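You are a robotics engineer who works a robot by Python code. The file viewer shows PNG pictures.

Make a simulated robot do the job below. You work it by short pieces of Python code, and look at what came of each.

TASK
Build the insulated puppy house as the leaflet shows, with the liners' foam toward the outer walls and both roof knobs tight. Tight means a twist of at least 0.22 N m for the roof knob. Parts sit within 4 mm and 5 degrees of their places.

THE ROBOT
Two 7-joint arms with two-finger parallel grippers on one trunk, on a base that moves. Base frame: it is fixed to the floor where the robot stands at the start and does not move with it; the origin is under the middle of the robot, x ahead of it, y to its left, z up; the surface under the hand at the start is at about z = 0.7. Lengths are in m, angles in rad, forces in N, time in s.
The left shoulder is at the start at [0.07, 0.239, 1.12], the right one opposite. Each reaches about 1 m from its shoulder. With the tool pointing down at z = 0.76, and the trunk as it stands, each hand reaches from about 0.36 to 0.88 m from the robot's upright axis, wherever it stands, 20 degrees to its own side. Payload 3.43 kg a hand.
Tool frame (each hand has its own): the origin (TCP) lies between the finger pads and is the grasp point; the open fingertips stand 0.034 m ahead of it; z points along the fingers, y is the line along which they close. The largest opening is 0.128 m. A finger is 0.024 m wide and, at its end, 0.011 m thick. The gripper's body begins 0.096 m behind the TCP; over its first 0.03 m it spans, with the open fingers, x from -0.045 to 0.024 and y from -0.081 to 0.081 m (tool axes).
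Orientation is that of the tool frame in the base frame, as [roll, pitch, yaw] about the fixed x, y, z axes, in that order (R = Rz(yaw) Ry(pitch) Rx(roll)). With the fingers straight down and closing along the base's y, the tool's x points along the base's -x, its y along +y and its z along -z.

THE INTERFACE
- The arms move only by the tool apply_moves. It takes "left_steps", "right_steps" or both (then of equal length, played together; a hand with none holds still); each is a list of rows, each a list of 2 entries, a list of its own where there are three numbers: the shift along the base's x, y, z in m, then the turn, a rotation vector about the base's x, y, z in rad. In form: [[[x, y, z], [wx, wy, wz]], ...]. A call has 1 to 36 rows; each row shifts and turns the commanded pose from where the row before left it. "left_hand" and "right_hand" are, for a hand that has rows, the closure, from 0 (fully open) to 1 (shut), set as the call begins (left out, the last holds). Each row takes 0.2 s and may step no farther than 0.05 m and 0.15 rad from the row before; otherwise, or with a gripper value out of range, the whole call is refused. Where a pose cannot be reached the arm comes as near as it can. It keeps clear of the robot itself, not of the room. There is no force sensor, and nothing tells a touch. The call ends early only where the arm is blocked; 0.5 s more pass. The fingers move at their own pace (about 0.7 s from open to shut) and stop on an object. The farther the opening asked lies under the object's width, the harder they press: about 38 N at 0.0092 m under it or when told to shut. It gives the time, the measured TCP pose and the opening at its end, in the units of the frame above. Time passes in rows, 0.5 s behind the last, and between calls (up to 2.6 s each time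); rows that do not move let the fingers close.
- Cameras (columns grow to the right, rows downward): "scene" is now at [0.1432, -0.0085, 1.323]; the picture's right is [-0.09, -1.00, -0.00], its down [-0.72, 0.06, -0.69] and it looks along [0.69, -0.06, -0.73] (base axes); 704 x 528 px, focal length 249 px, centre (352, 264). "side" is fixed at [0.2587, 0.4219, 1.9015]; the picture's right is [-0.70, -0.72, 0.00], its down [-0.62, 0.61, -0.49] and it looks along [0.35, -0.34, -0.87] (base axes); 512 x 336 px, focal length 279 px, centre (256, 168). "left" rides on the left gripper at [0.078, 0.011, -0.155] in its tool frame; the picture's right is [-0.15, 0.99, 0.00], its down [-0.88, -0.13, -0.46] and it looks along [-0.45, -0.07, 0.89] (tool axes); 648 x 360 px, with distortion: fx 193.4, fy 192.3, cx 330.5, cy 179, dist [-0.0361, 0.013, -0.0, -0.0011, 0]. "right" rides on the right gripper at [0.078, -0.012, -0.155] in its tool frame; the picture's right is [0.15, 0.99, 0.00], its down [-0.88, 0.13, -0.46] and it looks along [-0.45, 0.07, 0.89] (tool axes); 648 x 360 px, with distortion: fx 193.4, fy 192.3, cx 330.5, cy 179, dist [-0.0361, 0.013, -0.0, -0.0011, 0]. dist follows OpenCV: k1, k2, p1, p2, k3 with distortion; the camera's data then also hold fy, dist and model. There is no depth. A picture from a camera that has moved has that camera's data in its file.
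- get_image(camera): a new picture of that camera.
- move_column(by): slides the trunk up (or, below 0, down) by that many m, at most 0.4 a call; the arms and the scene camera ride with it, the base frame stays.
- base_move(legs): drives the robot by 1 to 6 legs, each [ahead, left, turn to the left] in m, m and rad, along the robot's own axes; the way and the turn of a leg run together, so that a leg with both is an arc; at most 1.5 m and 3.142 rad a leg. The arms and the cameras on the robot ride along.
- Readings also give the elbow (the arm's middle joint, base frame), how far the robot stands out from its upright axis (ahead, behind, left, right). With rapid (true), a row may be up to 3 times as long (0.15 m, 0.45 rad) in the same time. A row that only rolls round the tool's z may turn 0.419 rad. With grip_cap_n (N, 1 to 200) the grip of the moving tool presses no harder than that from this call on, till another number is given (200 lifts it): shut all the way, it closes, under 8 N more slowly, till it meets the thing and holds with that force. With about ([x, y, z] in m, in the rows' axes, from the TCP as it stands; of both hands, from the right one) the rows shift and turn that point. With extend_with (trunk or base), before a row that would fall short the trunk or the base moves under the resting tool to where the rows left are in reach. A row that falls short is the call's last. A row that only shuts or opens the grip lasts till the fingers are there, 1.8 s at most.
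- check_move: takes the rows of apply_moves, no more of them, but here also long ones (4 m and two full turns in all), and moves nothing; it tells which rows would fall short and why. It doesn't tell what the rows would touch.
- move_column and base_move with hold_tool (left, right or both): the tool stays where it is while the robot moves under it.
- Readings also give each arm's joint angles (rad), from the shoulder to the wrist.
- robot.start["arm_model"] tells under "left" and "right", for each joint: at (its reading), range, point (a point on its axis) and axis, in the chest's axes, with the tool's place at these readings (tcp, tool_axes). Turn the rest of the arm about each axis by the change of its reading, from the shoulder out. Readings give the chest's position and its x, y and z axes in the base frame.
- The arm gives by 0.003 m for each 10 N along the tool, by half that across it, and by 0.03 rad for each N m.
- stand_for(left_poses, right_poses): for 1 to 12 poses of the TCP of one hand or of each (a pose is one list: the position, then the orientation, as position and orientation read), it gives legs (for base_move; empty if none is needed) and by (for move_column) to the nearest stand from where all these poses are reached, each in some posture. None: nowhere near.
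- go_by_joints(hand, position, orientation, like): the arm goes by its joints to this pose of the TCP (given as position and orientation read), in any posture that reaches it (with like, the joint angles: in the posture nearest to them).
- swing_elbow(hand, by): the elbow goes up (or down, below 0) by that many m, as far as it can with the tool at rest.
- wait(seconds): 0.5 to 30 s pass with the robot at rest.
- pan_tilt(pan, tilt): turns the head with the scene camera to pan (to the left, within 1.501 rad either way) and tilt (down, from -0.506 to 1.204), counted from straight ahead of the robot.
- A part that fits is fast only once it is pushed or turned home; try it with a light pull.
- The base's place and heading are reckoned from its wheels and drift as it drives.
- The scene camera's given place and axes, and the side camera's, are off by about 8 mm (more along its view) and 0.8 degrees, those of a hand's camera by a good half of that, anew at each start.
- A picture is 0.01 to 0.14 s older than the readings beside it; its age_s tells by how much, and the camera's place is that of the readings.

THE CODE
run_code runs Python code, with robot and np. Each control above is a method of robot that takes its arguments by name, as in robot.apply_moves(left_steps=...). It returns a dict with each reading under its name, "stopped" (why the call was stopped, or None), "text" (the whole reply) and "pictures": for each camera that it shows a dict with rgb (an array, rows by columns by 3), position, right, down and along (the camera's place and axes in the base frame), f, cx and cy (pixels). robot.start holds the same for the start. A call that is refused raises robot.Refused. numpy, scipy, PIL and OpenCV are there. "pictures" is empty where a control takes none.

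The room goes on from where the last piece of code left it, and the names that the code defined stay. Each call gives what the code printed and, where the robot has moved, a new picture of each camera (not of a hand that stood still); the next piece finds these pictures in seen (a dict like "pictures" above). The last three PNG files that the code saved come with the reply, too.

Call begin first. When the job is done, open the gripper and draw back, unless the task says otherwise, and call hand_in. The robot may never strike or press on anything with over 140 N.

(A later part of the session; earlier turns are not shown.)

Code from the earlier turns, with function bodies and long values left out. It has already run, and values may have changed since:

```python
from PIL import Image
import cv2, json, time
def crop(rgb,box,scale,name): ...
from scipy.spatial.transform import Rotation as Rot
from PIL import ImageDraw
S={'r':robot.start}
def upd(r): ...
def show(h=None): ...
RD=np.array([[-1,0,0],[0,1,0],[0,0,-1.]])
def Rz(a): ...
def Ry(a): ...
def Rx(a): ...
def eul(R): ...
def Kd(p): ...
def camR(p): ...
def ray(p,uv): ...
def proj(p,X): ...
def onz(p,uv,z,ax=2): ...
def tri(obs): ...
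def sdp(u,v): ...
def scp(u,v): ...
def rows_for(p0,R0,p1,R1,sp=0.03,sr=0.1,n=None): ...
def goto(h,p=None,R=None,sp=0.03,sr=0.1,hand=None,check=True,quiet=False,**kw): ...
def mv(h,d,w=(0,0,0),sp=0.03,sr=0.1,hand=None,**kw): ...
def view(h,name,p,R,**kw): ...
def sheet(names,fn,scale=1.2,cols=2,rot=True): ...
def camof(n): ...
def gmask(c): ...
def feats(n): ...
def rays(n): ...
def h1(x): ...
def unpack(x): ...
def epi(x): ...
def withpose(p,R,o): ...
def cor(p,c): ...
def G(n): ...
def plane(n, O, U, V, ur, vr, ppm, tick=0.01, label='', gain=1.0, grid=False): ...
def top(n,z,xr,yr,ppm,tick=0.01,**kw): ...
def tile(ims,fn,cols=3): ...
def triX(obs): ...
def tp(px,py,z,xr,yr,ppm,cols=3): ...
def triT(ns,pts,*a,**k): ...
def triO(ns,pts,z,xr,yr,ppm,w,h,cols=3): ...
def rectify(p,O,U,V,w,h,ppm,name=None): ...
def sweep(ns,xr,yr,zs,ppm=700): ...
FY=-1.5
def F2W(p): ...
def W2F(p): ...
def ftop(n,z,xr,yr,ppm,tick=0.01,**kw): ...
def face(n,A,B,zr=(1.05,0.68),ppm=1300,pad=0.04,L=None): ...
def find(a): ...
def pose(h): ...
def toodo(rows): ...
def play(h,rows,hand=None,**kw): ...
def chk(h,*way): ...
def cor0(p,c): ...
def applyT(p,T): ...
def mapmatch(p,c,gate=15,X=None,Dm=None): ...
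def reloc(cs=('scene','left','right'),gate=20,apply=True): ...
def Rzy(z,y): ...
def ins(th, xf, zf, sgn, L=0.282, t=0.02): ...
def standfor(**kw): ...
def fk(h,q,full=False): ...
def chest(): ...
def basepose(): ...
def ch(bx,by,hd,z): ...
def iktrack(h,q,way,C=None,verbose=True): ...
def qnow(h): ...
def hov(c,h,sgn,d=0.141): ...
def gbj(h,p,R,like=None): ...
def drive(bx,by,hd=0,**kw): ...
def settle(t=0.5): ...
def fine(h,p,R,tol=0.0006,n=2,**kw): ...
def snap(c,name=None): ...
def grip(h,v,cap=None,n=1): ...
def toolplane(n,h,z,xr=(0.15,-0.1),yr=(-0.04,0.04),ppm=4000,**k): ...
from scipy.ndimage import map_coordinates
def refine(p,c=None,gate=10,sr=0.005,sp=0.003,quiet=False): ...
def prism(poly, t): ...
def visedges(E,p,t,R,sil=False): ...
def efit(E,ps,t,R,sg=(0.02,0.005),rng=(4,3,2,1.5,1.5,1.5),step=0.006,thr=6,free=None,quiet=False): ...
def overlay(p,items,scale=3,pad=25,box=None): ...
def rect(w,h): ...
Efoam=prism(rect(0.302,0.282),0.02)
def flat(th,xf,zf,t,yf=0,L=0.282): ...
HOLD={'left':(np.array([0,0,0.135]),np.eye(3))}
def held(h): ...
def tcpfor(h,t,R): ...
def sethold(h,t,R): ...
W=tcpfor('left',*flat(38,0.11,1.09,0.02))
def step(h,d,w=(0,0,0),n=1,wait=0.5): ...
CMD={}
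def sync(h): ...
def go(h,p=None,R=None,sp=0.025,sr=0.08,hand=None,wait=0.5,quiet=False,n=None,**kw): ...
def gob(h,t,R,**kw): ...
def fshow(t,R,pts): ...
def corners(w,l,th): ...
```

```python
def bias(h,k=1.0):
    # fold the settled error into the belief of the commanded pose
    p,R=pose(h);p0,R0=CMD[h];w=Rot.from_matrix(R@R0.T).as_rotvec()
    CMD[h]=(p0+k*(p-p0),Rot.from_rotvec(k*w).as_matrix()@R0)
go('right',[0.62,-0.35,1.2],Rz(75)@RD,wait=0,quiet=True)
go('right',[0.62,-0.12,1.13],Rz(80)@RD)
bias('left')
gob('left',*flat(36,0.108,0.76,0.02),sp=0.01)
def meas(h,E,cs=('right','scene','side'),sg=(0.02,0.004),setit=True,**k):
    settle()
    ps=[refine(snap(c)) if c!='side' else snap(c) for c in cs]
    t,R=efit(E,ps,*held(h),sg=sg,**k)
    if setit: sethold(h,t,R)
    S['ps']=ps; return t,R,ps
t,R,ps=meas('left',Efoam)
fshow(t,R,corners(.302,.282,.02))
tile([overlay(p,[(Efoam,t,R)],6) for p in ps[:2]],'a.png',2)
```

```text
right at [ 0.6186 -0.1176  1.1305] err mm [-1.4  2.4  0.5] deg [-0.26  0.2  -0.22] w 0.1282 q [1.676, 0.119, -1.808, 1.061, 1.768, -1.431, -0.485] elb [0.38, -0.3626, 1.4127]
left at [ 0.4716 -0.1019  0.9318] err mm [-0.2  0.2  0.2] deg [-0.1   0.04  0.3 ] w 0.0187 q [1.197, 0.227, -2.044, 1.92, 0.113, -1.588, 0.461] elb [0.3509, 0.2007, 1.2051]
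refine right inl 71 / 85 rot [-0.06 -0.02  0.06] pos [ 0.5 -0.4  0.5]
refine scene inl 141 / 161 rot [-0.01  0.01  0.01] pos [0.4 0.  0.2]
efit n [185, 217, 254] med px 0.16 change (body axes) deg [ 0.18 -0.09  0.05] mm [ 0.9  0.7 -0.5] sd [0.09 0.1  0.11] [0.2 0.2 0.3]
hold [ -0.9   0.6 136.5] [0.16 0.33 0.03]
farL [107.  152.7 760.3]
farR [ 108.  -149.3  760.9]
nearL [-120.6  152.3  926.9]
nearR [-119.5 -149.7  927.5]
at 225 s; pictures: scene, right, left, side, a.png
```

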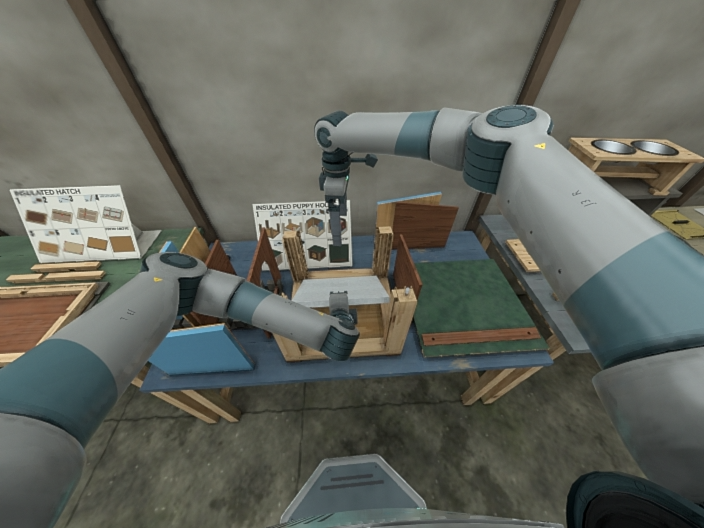

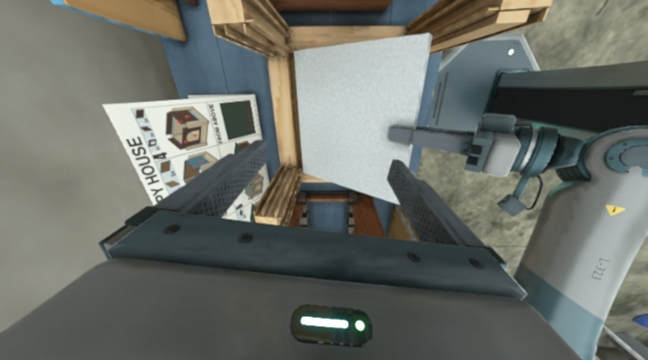

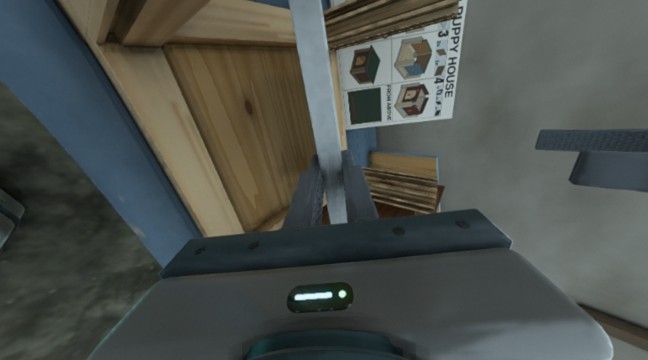

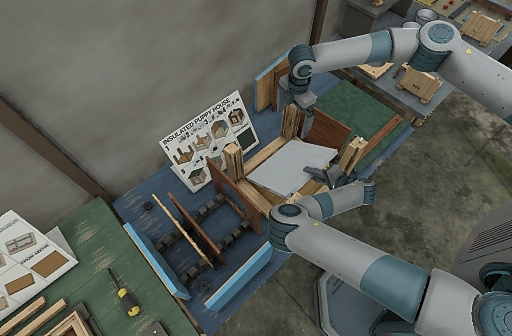

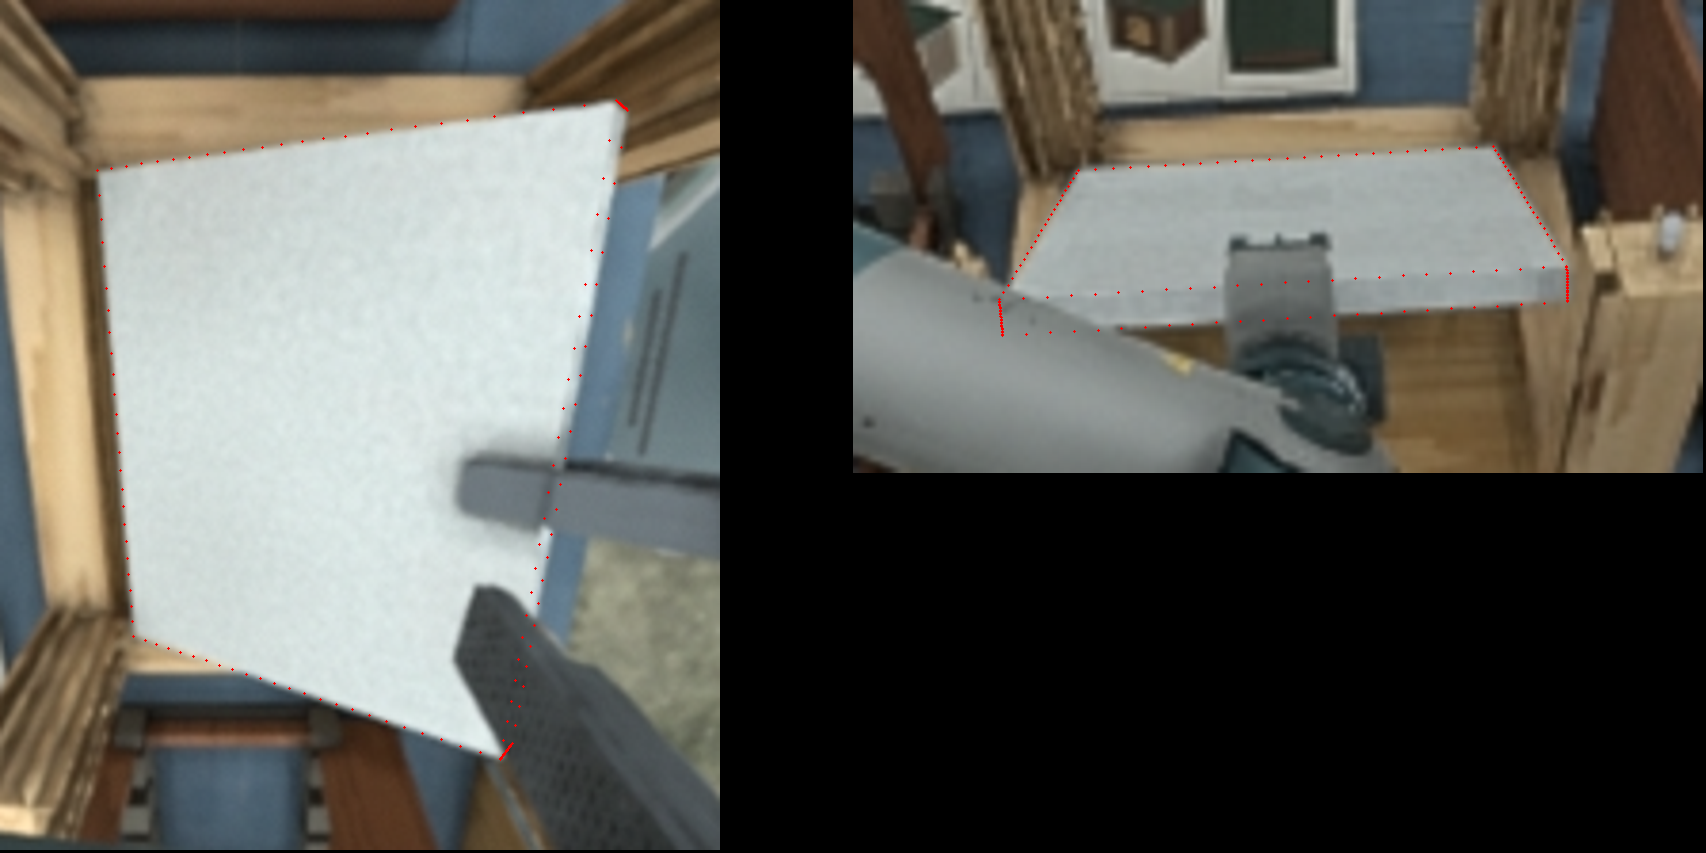

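```python
bias('left',0.7)
gob('left',*flat(35,0.112,0.752,0.02),sp=0.004)
t,R,ps=meas('left',Efoam); fshow(t,R,corners(.302,.282,.02))
yf=W2F(t+R@[0,-0.01,0.141])[1]
print('yf',yf)
if abs(yf)<0.0009:
    gob('left',*flat(34,0.115,0.738,0.02),sp=0.003)
    t,R,ps=meas('left',Efoam); fshow(t,R,corners(.302,.282,.02))
tile([overlay(p,[(Efoam,t,R)],6) for p in ps[:2]],'a.png',2)
```

```text
left at [ 0.4716 -0.1015  0.9176] err mm [-0.9  1.7 -1. ] deg [-0.24  0.02 -0.31] w 0.0187 q [1.185, 0.218, -2.079, 1.894, 0.073, -1.574, 0.489] elb [0.3494, 0.1983, 1.2008]
refine right inl 74 / 88 rot [-0.07 -0.05  0.04] pos [ 0.3 -0.2  0.3]
refine scene inl 151 / 169 rot [-0.01  0.02  0.  ] pos [0.7 0.4 0.3]
efit n [179, 230, 248] med px 0.16 change (body axes) deg [-0.07 -0.   -0.01] mm [-0.1  0.9 -0.3] sd [0.08 0.1  0.12] [0.2 0.2 0.3]
hold [ -1.    1.5 136.2] [0.09 0.33 0.02]
farL [112.1 150.7 751.4]
farR [ 110.5 -151.3  752.7]
nearL [-119.   152.6  912.9]
nearR [-120.6 -149.4  914.2]
yf -0.00030992060790327415
left at [ 0.4708 -0.1033  0.9002] err mm [-1.7 -0.2  0.3] deg [ 0.62 -1.2  -0.19] w 0.0187 q [1.147, 0.201, -2.101, 1.843, 0.014, -1.583, 0.499] elb [0.3461, 0.1883, 1.1849]
refine right inl 68 / 84 rot [-0.01  0.01  0.11] pos [ 0.9 -1.   0.5]
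refine scene inl 132 / 146 rot [-0.01 -0.01 -0.  ] pos [-0.1  0.3  0.3]
efit n [188, 225, 258] med px 0.14 change (body axes) deg [-0.19  0.19  0.2 ] mm [ 1.2  0.  -0. ] sd [0.09 0.1  0.12] [0.2 0.3 0.3]
hold [  0.1   1.5 136.2] [-0.09  0.51  0.23]
farL [117.5 153.6 745.7]
farR [ 116.7 -148.4  740.8]
nearL [-120.   151.7  897.8]
nearR [-120.8 -150.3  892.9]
at 230 s; pictures: scene, left, side, a.png
```

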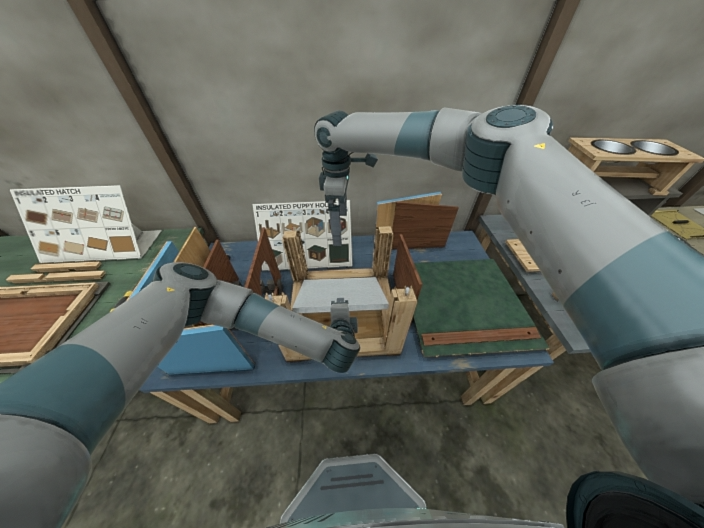

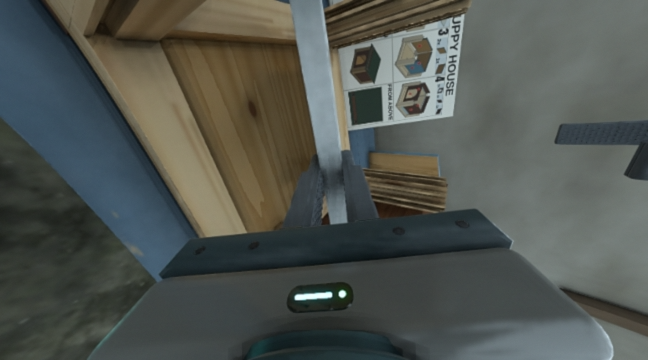

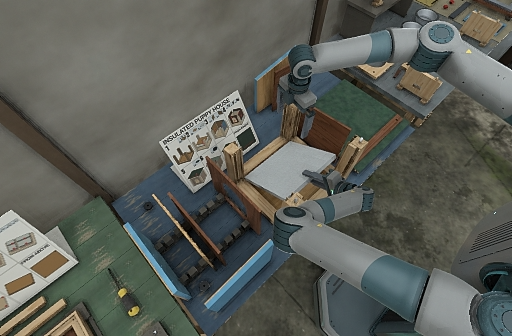

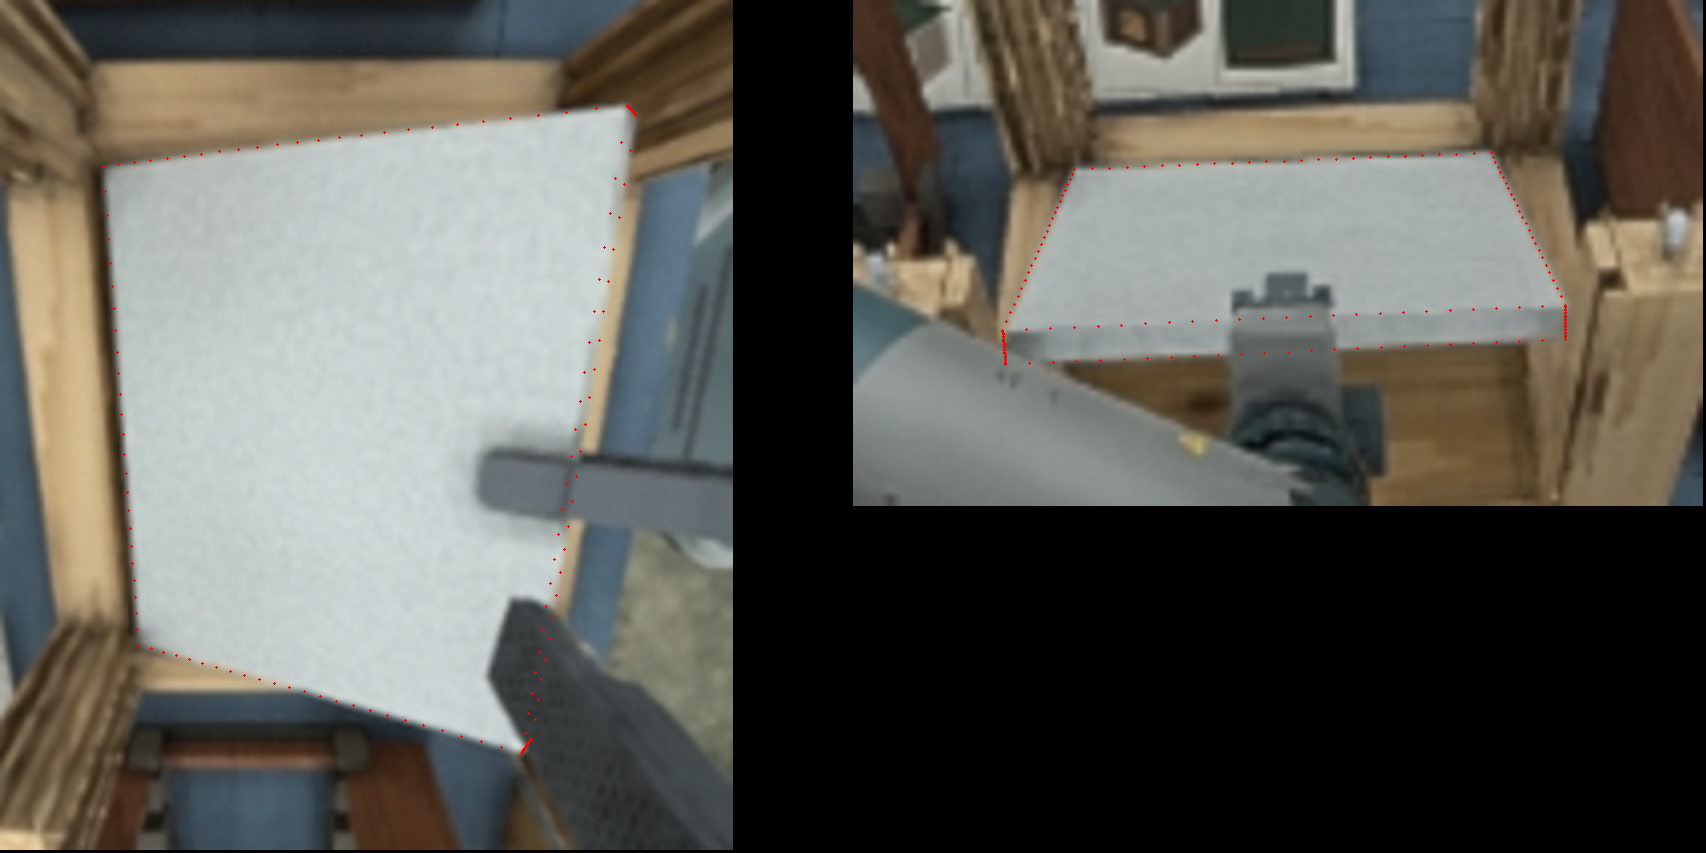

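```python
def nudge(h,d,frame=True,**kw):
    d=np.array(d,float)
    if frame: d=Rz(FY)@d
    return go(h,CMD[h][0]+d,**kw)
nudge('left',[0,-0.003,0.002],sp=0.001)
t,R,ps=meas('left',Efoam); fshow(t,R,corners(.302,.282,.02))
tile([overlay(p,[(Efoam,t,R)],6) for p in ps[:2]],'a.png',2)
```

```text
left at [ 0.4722 -0.1051  0.9032] err mm [-0.2  1.   1.3] deg [ 0.75 -0.92  0.09] w 0.0187 q [1.15, 0.199, -2.094, 1.84, 0.028, -1.581, 0.494] elb [0.342, 0.191, 1.1852]
refine right inl 68 / 84 rot [-0.02 -0.    0.09] pos [ 0.7 -1.   0.3]
refine scene inl 150 / 171 rot [-0.    0.01  0.02] pos [0.6 0.2 0.1]
efit n [190, 214, 254] med px 0.14 change (body axes) deg [ 0.12 -0.08 -0.11] mm [ 0.1 -1.1  1.3] sd [0.09 0.1  0.12] [0.2 0.3 0.3]
hold [  0.3   0.4 137.5] [0.03 0.43 0.12]
farL [117.5 153.  745.7]
farR [ 118.2 -149.   740.9]
nearL [-118.9  150.   899.5]
nearR [-118.2 -151.9  894.7]
at 232 s; pictures: scene, side, a.png
```

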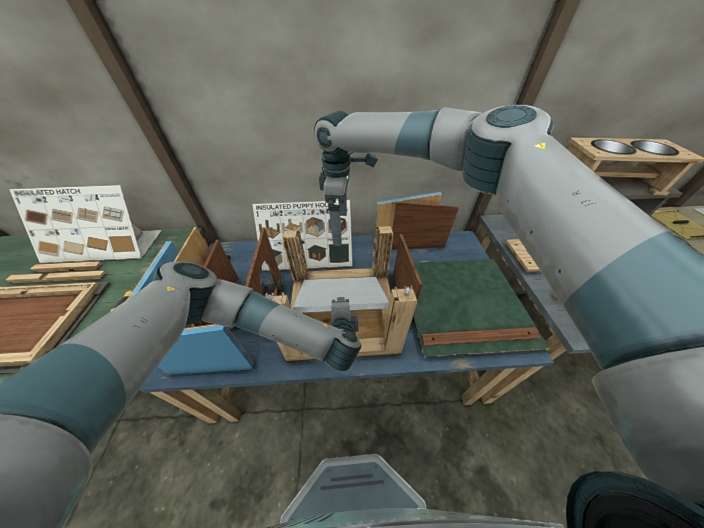

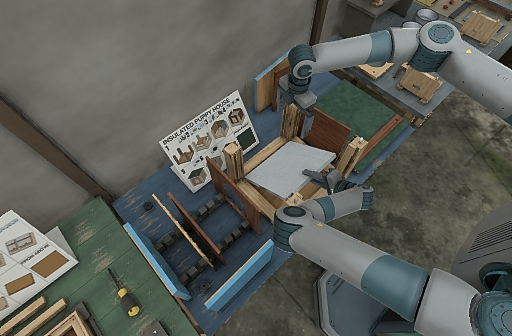

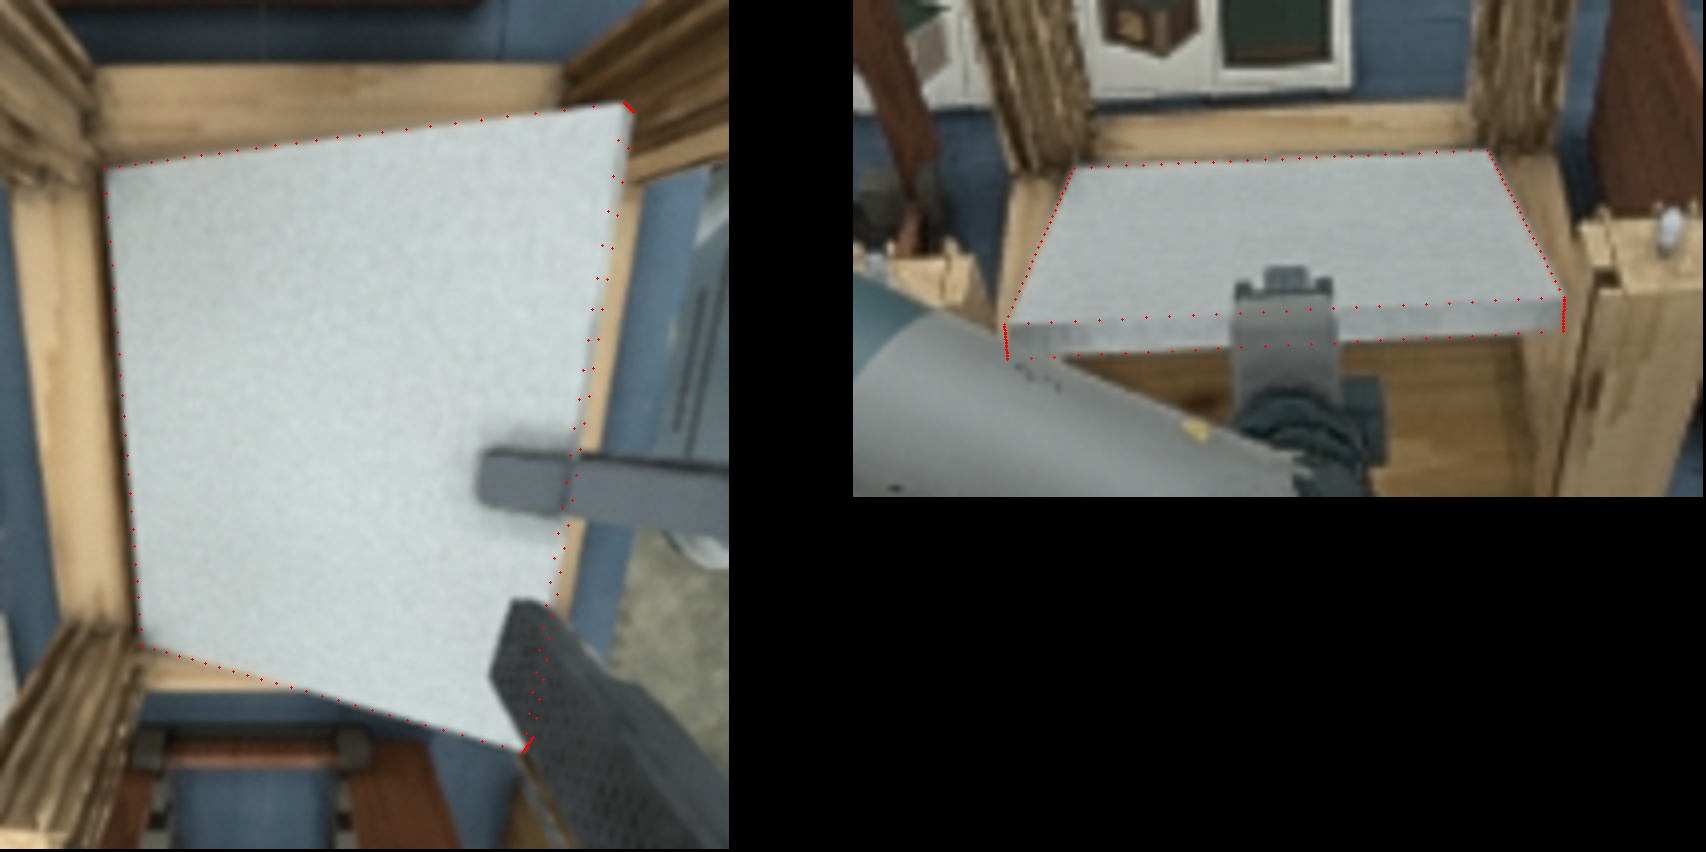

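```python
def flatr(th,xf,zf,t,yf=0,roll=0,yaw=0,L=0.282):
    c,R=flat(th,xf,zf,t,yf,L); e=c+R@[0,-t/2,L/2]
    Q=Rz(FY)@Rz(yaw)@Rx(roll)@Rz(-FY)
    return e+Q@(c-e),Q@R
nudge('left',[0,0,0.009],sp=0.003)
t,R,ps=meas('left',Efoam); fshow(t,R,corners(.302,.282,.02))
bias('left',0.7)
gob('left',*flatr(34,0.115,0.748,0.02,yf=-0.0005,roll=1.0),sp=0.002)
t,R,ps=meas('left',Efoam); fshow(t,R,corners(.302,.282,.02))
```

```text
left at [ 0.4714 -0.1052  0.9115] err mm [-1.   0.9  0.6] deg [-0.08  0.03 -0.13] w 0.0187 q [1.162, 0.209, -2.079, 1.869, 0.045, -1.578, 0.489] elb [0.3463, 0.1975, 1.1937]
refine right inl 72 / 89 rot [-0.06  0.02  0.07] pos [ 0.8 -0.6  0.5]
refine scene inl 155 / 173 rot [-0.01  0.02  0.  ] pos [0.6 0.3 0.2]
efit n [174, 227, 260] med px 0.17 change (body axes) deg [ 0.03 -0.05  0.01] mm [-0.4 -0.1 -0.4] sd [0.09 0.11 0.12] [0.2 0.3 0.3]
hold [ -0.1   0.3 137.2] [0.06 0.38 0.13]
farL [114.5 149.2 748. ]
farR [ 113.7 -152.8  747.8]
nearL [-119.3  149.7  905.7]
nearR [-120.1 -152.3  905.5]
left at [ 0.4716 -0.108   0.9123] err mm [-0.7 -0.8  0.8] deg [ 0.01  0.1  -0.21] w 0.0187 q [1.164, 0.199, -2.079, 1.864, 0.058, -1.588, 0.475] elb [0.3472, 0.1884, 1.1906]
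refine right inl 67 / 79 rot [-0.07 -0.01  0.05] pos [ 0.6 -0.4  0.4]
refine scene inl 146 / 165 rot [-0.    0.02  0.01] pos [0.8 0.2 0.3]
efit n [181, 230, 266] med px 0.16 change (body axes) deg [-0.01  0.1   0.03] mm [ 0.8 -0.  -0.3] sd [0.09 0.11 0.12] [0.2 0.3 0.3]
hold [  0.7   0.2 136.9] [0.06 0.48 0.17]
farL [114.1 149.9 751.4]
farR [ 113.3 -152.1  745.7]
nearL [-119.4  147.5  909.5]
nearR [-120.2 -154.5  903.7]
at 236 s; pictures: scene, left, side
```

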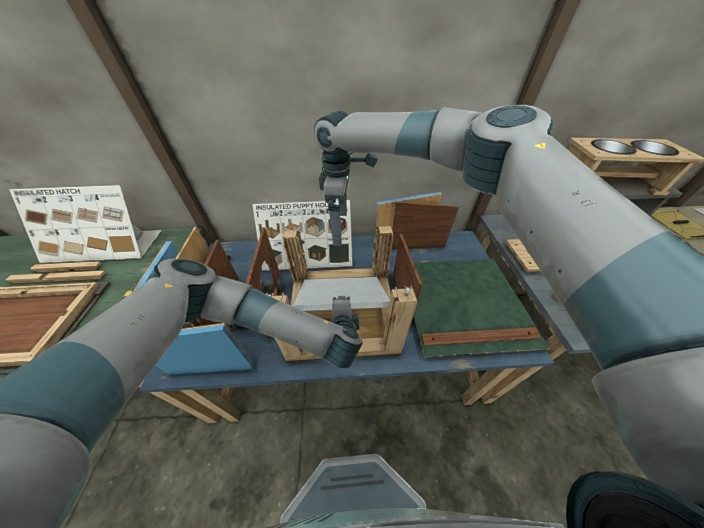

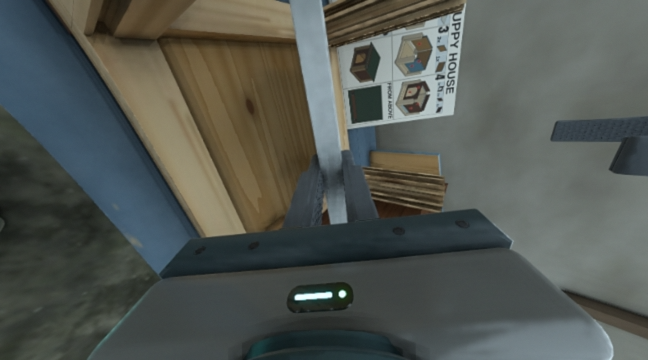

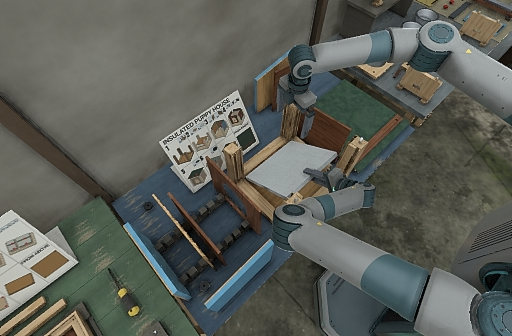

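```python
nudge('left',[0,0.0009,0.0],sp=0.002)
nudge('left',[0,0,-0.004],sp=0.002)
t,R,ps=meas('left',Efoam); fshow(t,R,corners(.302,.282,.02))
```

```text
left at [ 0.4705 -0.1065  0.9117] err mm [-1.8 -0.2  0.2] deg [ 0.01  0.1  -0.21] w 0.0187 q [1.164, 0.202, -2.079, 1.866, 0.056, -1.588, 0.475] elb [0.3449, 0.1936, 1.1925]
left at [ 0.4729 -0.1066  0.9062] err mm [ 0.6 -0.3 -1.3] deg [ 0.01  0.1  -0.21] w 0.0187 q [1.157, 0.201, -2.08, 1.852, 0.049, -1.578, 0.476] elb [0.3444, 0.1919, 1.1868]
refine right inl 63 / 81 rot [-0.06 -0.02  0.06] pos [ 0.6 -0.5  0.3]
refine scene inl 152 / 169 rot [-0.01  0.01  0.01] pos [0.4 0.2 0.2]
efit n [189, 213, 261] med px 0.16 change (body axes) deg [ 0.03 -0.01 -0.05] mm [-0.1  0.3 -0.4] sd [0.09 0.1  0.12] [0.2 0.3 0.3]
hold [  0.6   0.5 136.5] [0.09 0.46 0.12]
farL [115.2 151.3 745.7]
farR [ 114.5 -150.6  740.2]
nearL [-118.3  149.   903.9]
nearR [-119.  -153.   898.4]
at 239 s; pictures: scene, left, side
```

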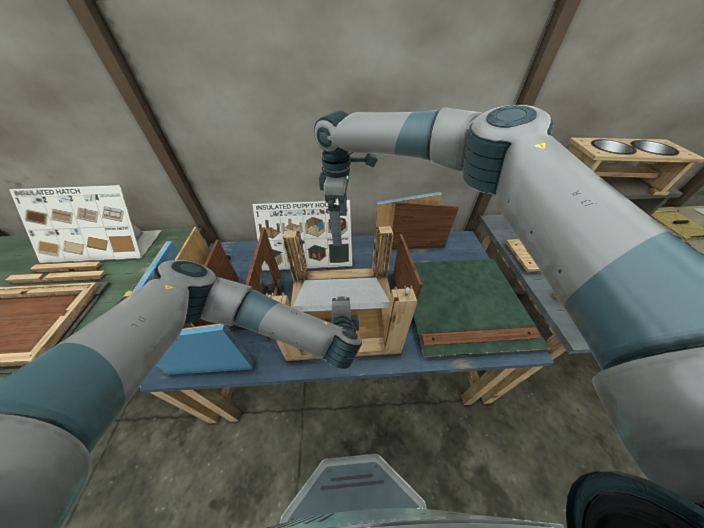

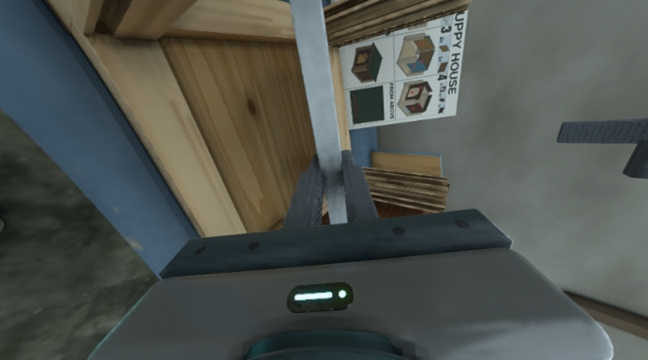

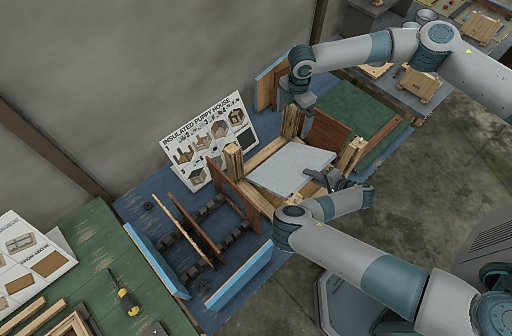

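```python
nudge('left',[0,-0.0004,-0.004],sp=0.002)
t,R,ps=meas('left',Efoam); fshow(t,R,corners(.302,.282,.02))
if W2F(t+R@[0.151,-0.01,0.141])[2]<0.7440:
    bias('left',0.5)
    gob('left',*flatr(32,0.120,0.730,0.02),sp=0.003)
    t,R,ps=meas('left',Efoam); fshow(t,R,corners(.302,.282,.02))
tile([overlay(p,[(Efoam,t,R)],6) for p in ps[:2]],'a.png',2)
```

```text
left at [ 0.4716 -0.107   0.9027] err mm [-0.7 -0.3 -0.8] deg [ 0.01  0.1  -0.21] w 0.0187 q [1.15, 0.199, -2.082, 1.845, 0.044, -1.576, 0.478] elb [0.3426, 0.1905, 1.1855]
refine right inl 70 / 87 rot [-0.06  0.02  0.1 ] pos [ 1.1 -0.7  0.4]
refine scene inl 148 / 165 rot [-0.01  0.    0.  ] pos [0.3 0.2 0.3]
efit n [193, 221, 245] med px 0.15 change (body axes) deg [ 0.02  0.06 -0.04] mm [-0.1  0.2  0.3] sd [0.09 0.1  0.12] [0.2 0.2 0.3]
hold [  0.5   0.7 136.8] [0.11 0.53 0.08]
farL [114.1 151.  742. ]
farR [ 113.8 -150.9  736.5]
nearL [-119.3  148.3  900.3]
nearR [-119.6 -153.6  894.7]
left at [ 0.4711 -0.1051  0.8855] err mm [-0.7 -0.9  0.7] deg [-0.17 -0.07  0.02] w 0.0187 q [1.119, 0.195, -2.115, 1.803, -0.03, -1.564, 0.527] elb [0.3388, 0.1884, 1.1747]
refine right inl 70 / 88 rot [-0.06 -0.06  0.06] pos [ 0.5 -0.4 -0.2]
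refine scene inl 144 / 160 rot [-0.01 -0.    0.01] pos [0.2 0.2 0.2]
efit n [198, 235, 223] med px 0.16 change (body axes) deg [ 0.04 -0.11  0.05] mm [ 0.8 -1.   1. ] sd [0.09 0.11 0.13] [0.2 0.3 0.3]
hold [  1.3  -0.2 137.8] [0.15 0.41 0.13]
farL [120.1 150.5 729.3]
farR [ 119.9 -151.5  730.3]
nearL [-119.3  151.2  878.3]
nearR [-119.5 -150.8  879.3]
at 244 s; pictures: scene, left, side, a.png
```

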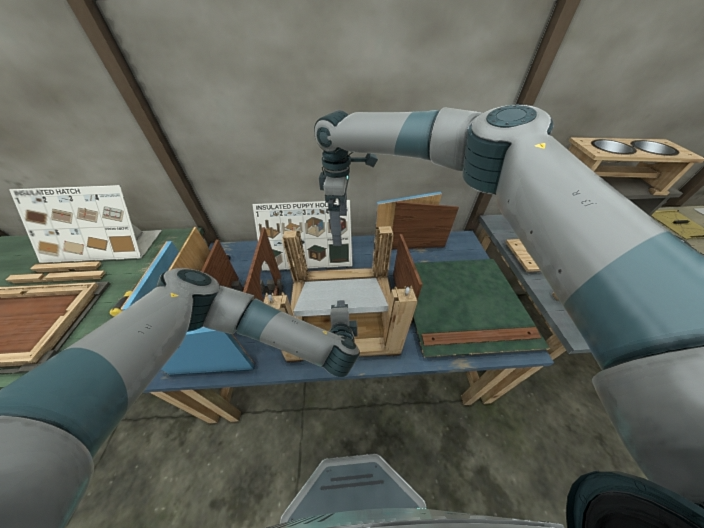

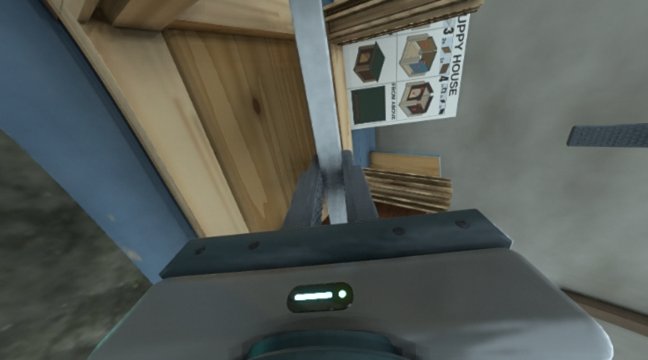

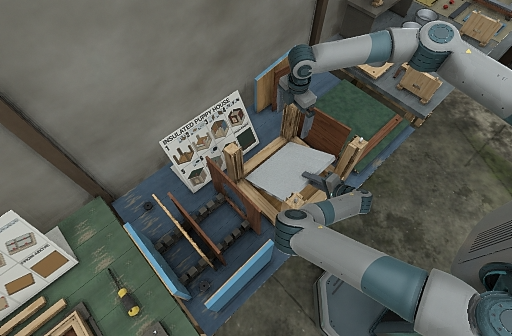

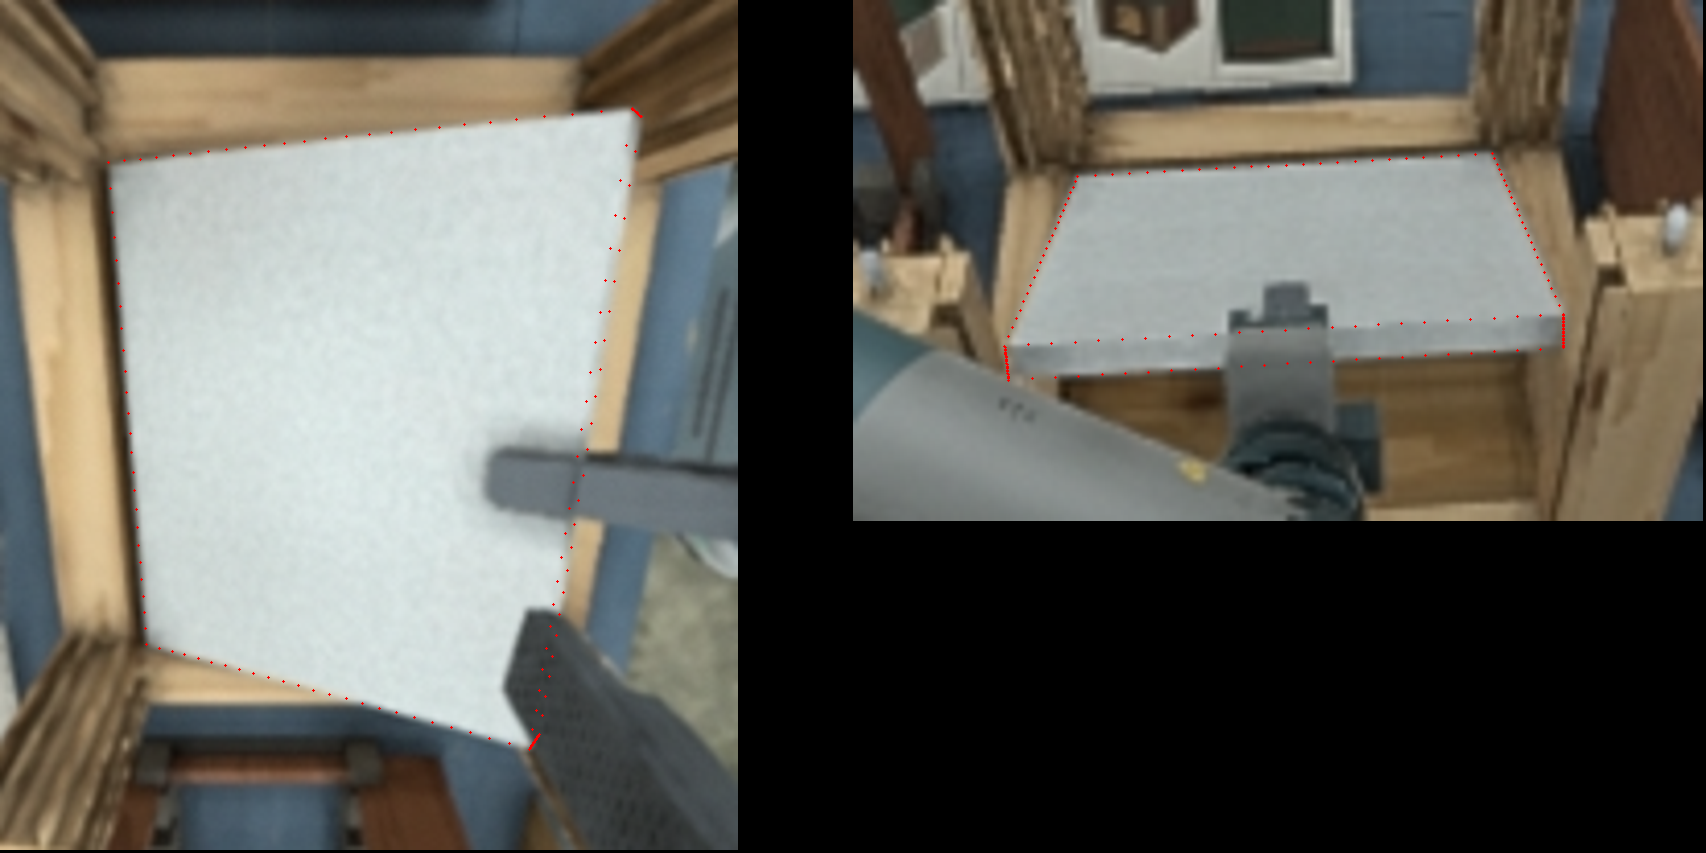

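```python
def piv(th,t=0.02,z=0.7225,m=0.0012,**k): return flatr(th,0.1418-t*np.sin(np.radians(th))-m,z,t,**k)
gob('left',*flatr(30,0.125,0.724,0.02),sp=0.003)
gob('left',*piv(26),sp=0.004)
gob('left',*piv(22),sp=0.004)
t,R,ps=meas('left',Efoam); fshow(t,R,corners(.302,.282,.02))
tile([overlay(p,[(Efoam,t,R)],6) for p in ps[:2]],'a.png',2)
```

```text
left at [ 0.4703 -0.1052  0.8717] err mm [-0.7 -0.  -0.3] deg [ 0.03 -0.16 -0.1 ] w 0.0187 q [1.086, 0.182, -2.135, 1.756, -0.086, -1.569, 0.546] elb [0.3285, 0.1824, 1.1598]
left at [ 0.4692 -0.1046  0.8542] err mm [1.1 0.5 0.6] deg [ 0.01 -0.17  0.04] w 0.0187 q [1.045, 0.155, -2.18, 1.684, -0.169, -1.585, 0.595] elb [0.321, 0.1736, 1.144]
left at [ 0.4606 -0.1039  0.8364] err mm [-0.3  1.   0.3] deg [ 0.16 -0.07  0.  ] w 0.0187 q [0.958, 0.155, -2.161, 1.618, -0.297, -1.602, 0.588] elb [0.3012, 0.1732, 1.1135]
refine right inl 74 / 87 rot [-0.05 -0.04  0.06] pos [ 0.4 -0.4  0.2]
refine scene inl 137 / 164 rot [-0.01 -0.    0.  ] pos [0.2 0.2 0.3]
efit n [172, 231, 252] med px 0.16 change (body axes) deg [ 0.32  0.16 -0.14] mm [-1.  -1.3 -1.1] sd [0.11 0.11 0.16] [0.2 0.3 0.3]
hold [  0.3  -1.5 136.7] [ 0.47  0.58 -0.02]
farL [130.7 151.3 721.8]
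farR [ 131.5 -150.7  721.4]
nearL [-130.3  150.5  828.6]
nearR [-129.5 -151.5  828.2]
at 250 s; pictures: scene, left, side, a.png
```

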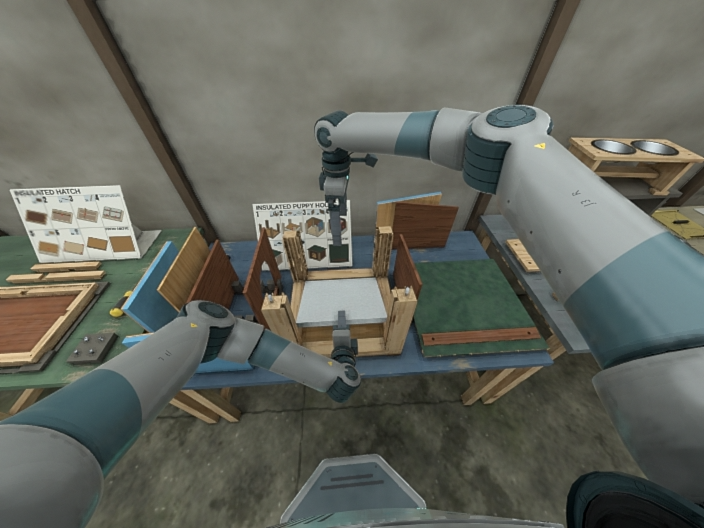

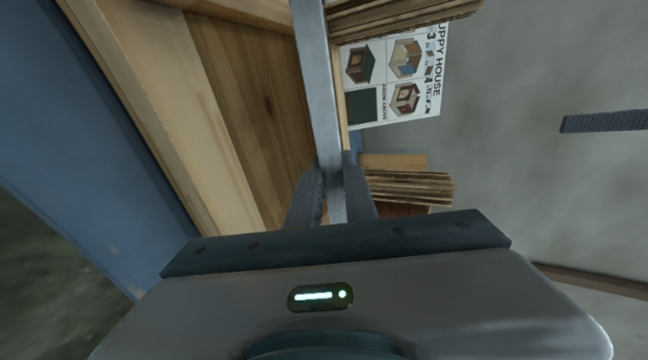

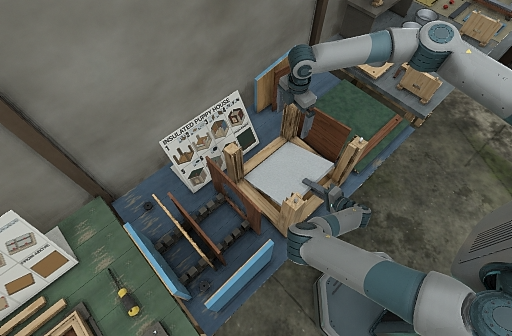

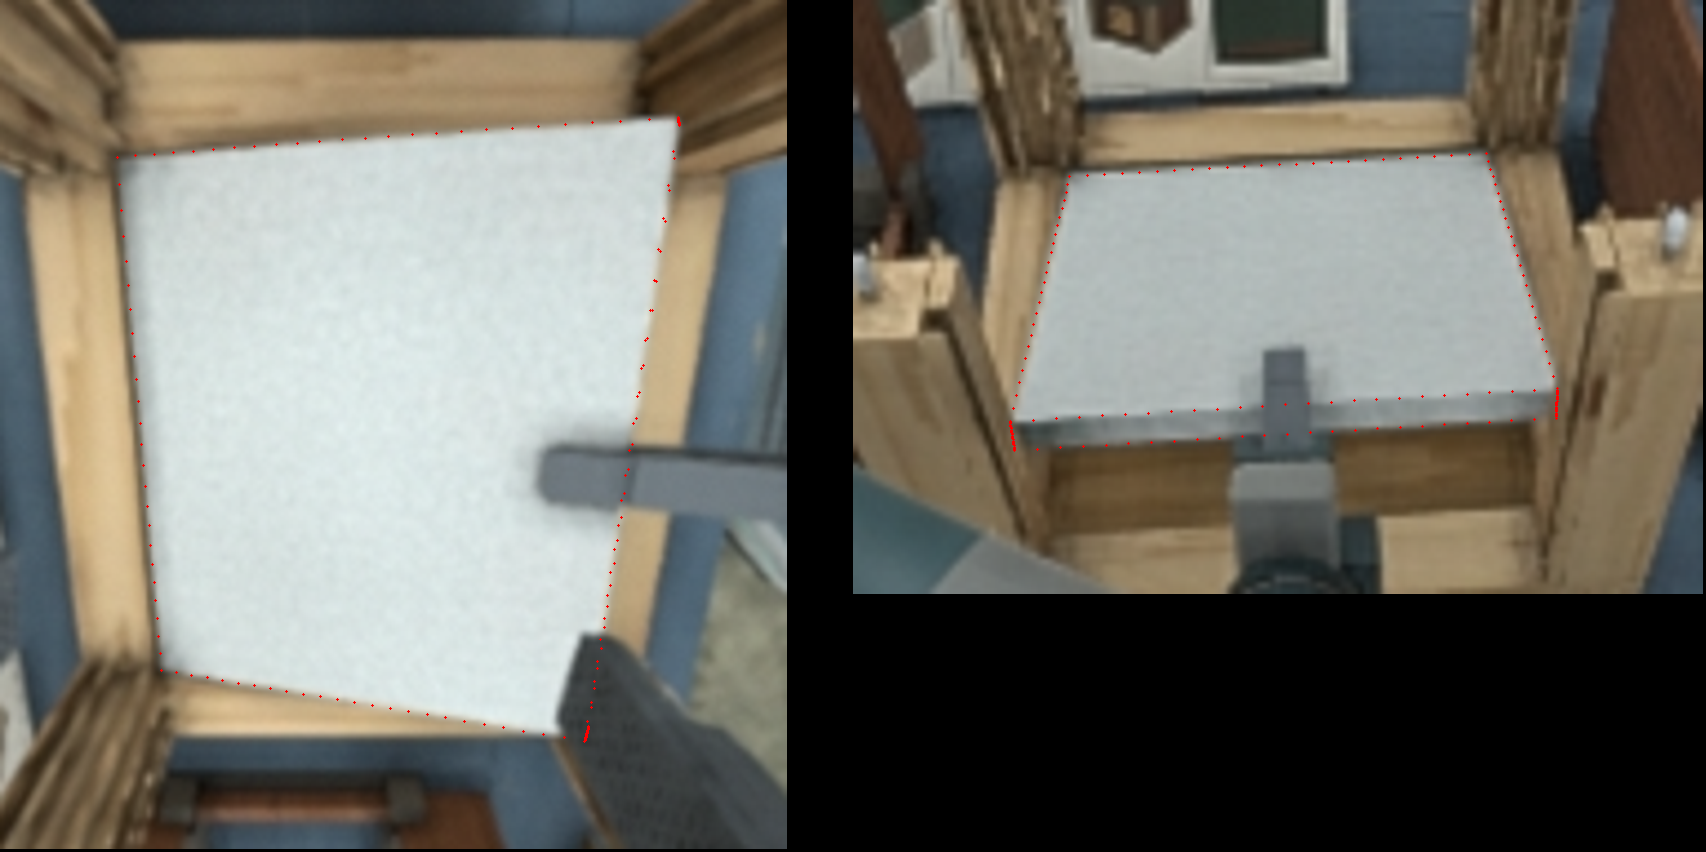

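```python
gob('left',*piv(18),sp=0.004)
t,R,ps=meas('left',Efoam); fshow(t,R,corners(.302,.282,.02))
if W2F(t+R@[0,-0.01,-0.141])[0]<-0.1315:
    gob('left',*piv(14),sp=0.004)
    gob('left',*piv(10),sp=0.004)
    t,R,ps=meas('left',Efoam); fshow(t,R,corners(.302,.282,.02))
p,Rt=pose('left')
fshow(p,Rt,dict(tip=[0,-0.021,0.034],step=[0,-0.027,-0.012],sillout=[0,-0.027,-0.056],body=[0,-0.075,-0.096]))
tile([overlay(p,[(Efoam,t,R)],6) for p in ps[:2]],'a.png',2)
```

```text
left at [ 0.4558 -0.1047  0.8189] err mm [-0.3 -1.3  0.7] deg [0.16 0.01 0.11] w 0.0187 q [0.892, 0.14, -2.166, 1.525, -0.401, -1.609, 0.613] elb [0.281, 0.168, 1.0908]
refine right inl 68 / 85 rot [-0.07 -0.02  0.08] pos [ 0.7 -0.4  0.2]
refine scene inl 145 / 168 rot [-0.01 -0.    0.  ] pos [0.2 0.3 0.3]
efit n [176, 229, 242] med px 0.16 change (body axes) deg [ 0.23  0.1  -0.02] mm [ 0.8 -0.1  0.9] sd [0.13 0.11 0.18] [0.2 0.3 0.3]
hold [  1.   -1.7 137.6] [ 0.69  0.68 -0.04]
farL [134.  151.4 722.7]
farR [ 135.1 -150.6  721.8]
nearL [-133.8  150.1  810.9]
nearR [-132.7 -151.9  810. ]
left at [ 0.4506 -0.1037  0.8002] err mm [0.1 0.1 0.6] deg [ 0.06 -0.06 -0.07] w 0.0187 q [0.81, 0.133, -2.143, 1.422, -0.531, -1.599, 0.63] elb [0.2606, 0.1634, 1.066]
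left at [ 0.4474 -0.1053  0.7804] err mm [ 0.3 -1.6 -0.3] deg [-0.09  0.16  0.23] w 0.0187 q [0.752, 0.094, -2.161, 1.288, -0.6, -1.599, 0.689] elb [0.2404, 0.1486, 1.0461]
refine right inl 73 / 91 rot [-0.06 -0.04  0.05] pos [ 0.3 -0.4  0.3]
refine scene inl 147 / 170 rot [-0.01  0.    0.  ] pos [0.3 0.3 0.2]
efit n [177, 231, 262] med px 0.18 change (body axes) deg [-0.13 -0.12  0.16] mm [ 0.2 -0.  -1.1] sd [0.15 0.1  0.2 ] [0.2 0.4 0.2]
hold [  1.2  -1.7 136.5] [0.56 0.56 0.12]
farL [136.1 150.2 722. ]
farR [ 136.5 -151.8  721.8]
nearL [-141.6  149.8  771.1]
nearR [-141.2 -152.2  770.9]
tip [-105.1   -1.4  754.1]
step [-151.5   -1.1  755.7]
sillout [-194.9   -0.7  763. ]
body [-242.2   -0.5  722.2]
at 257 s; pictures: scene, left, side, a.png
```

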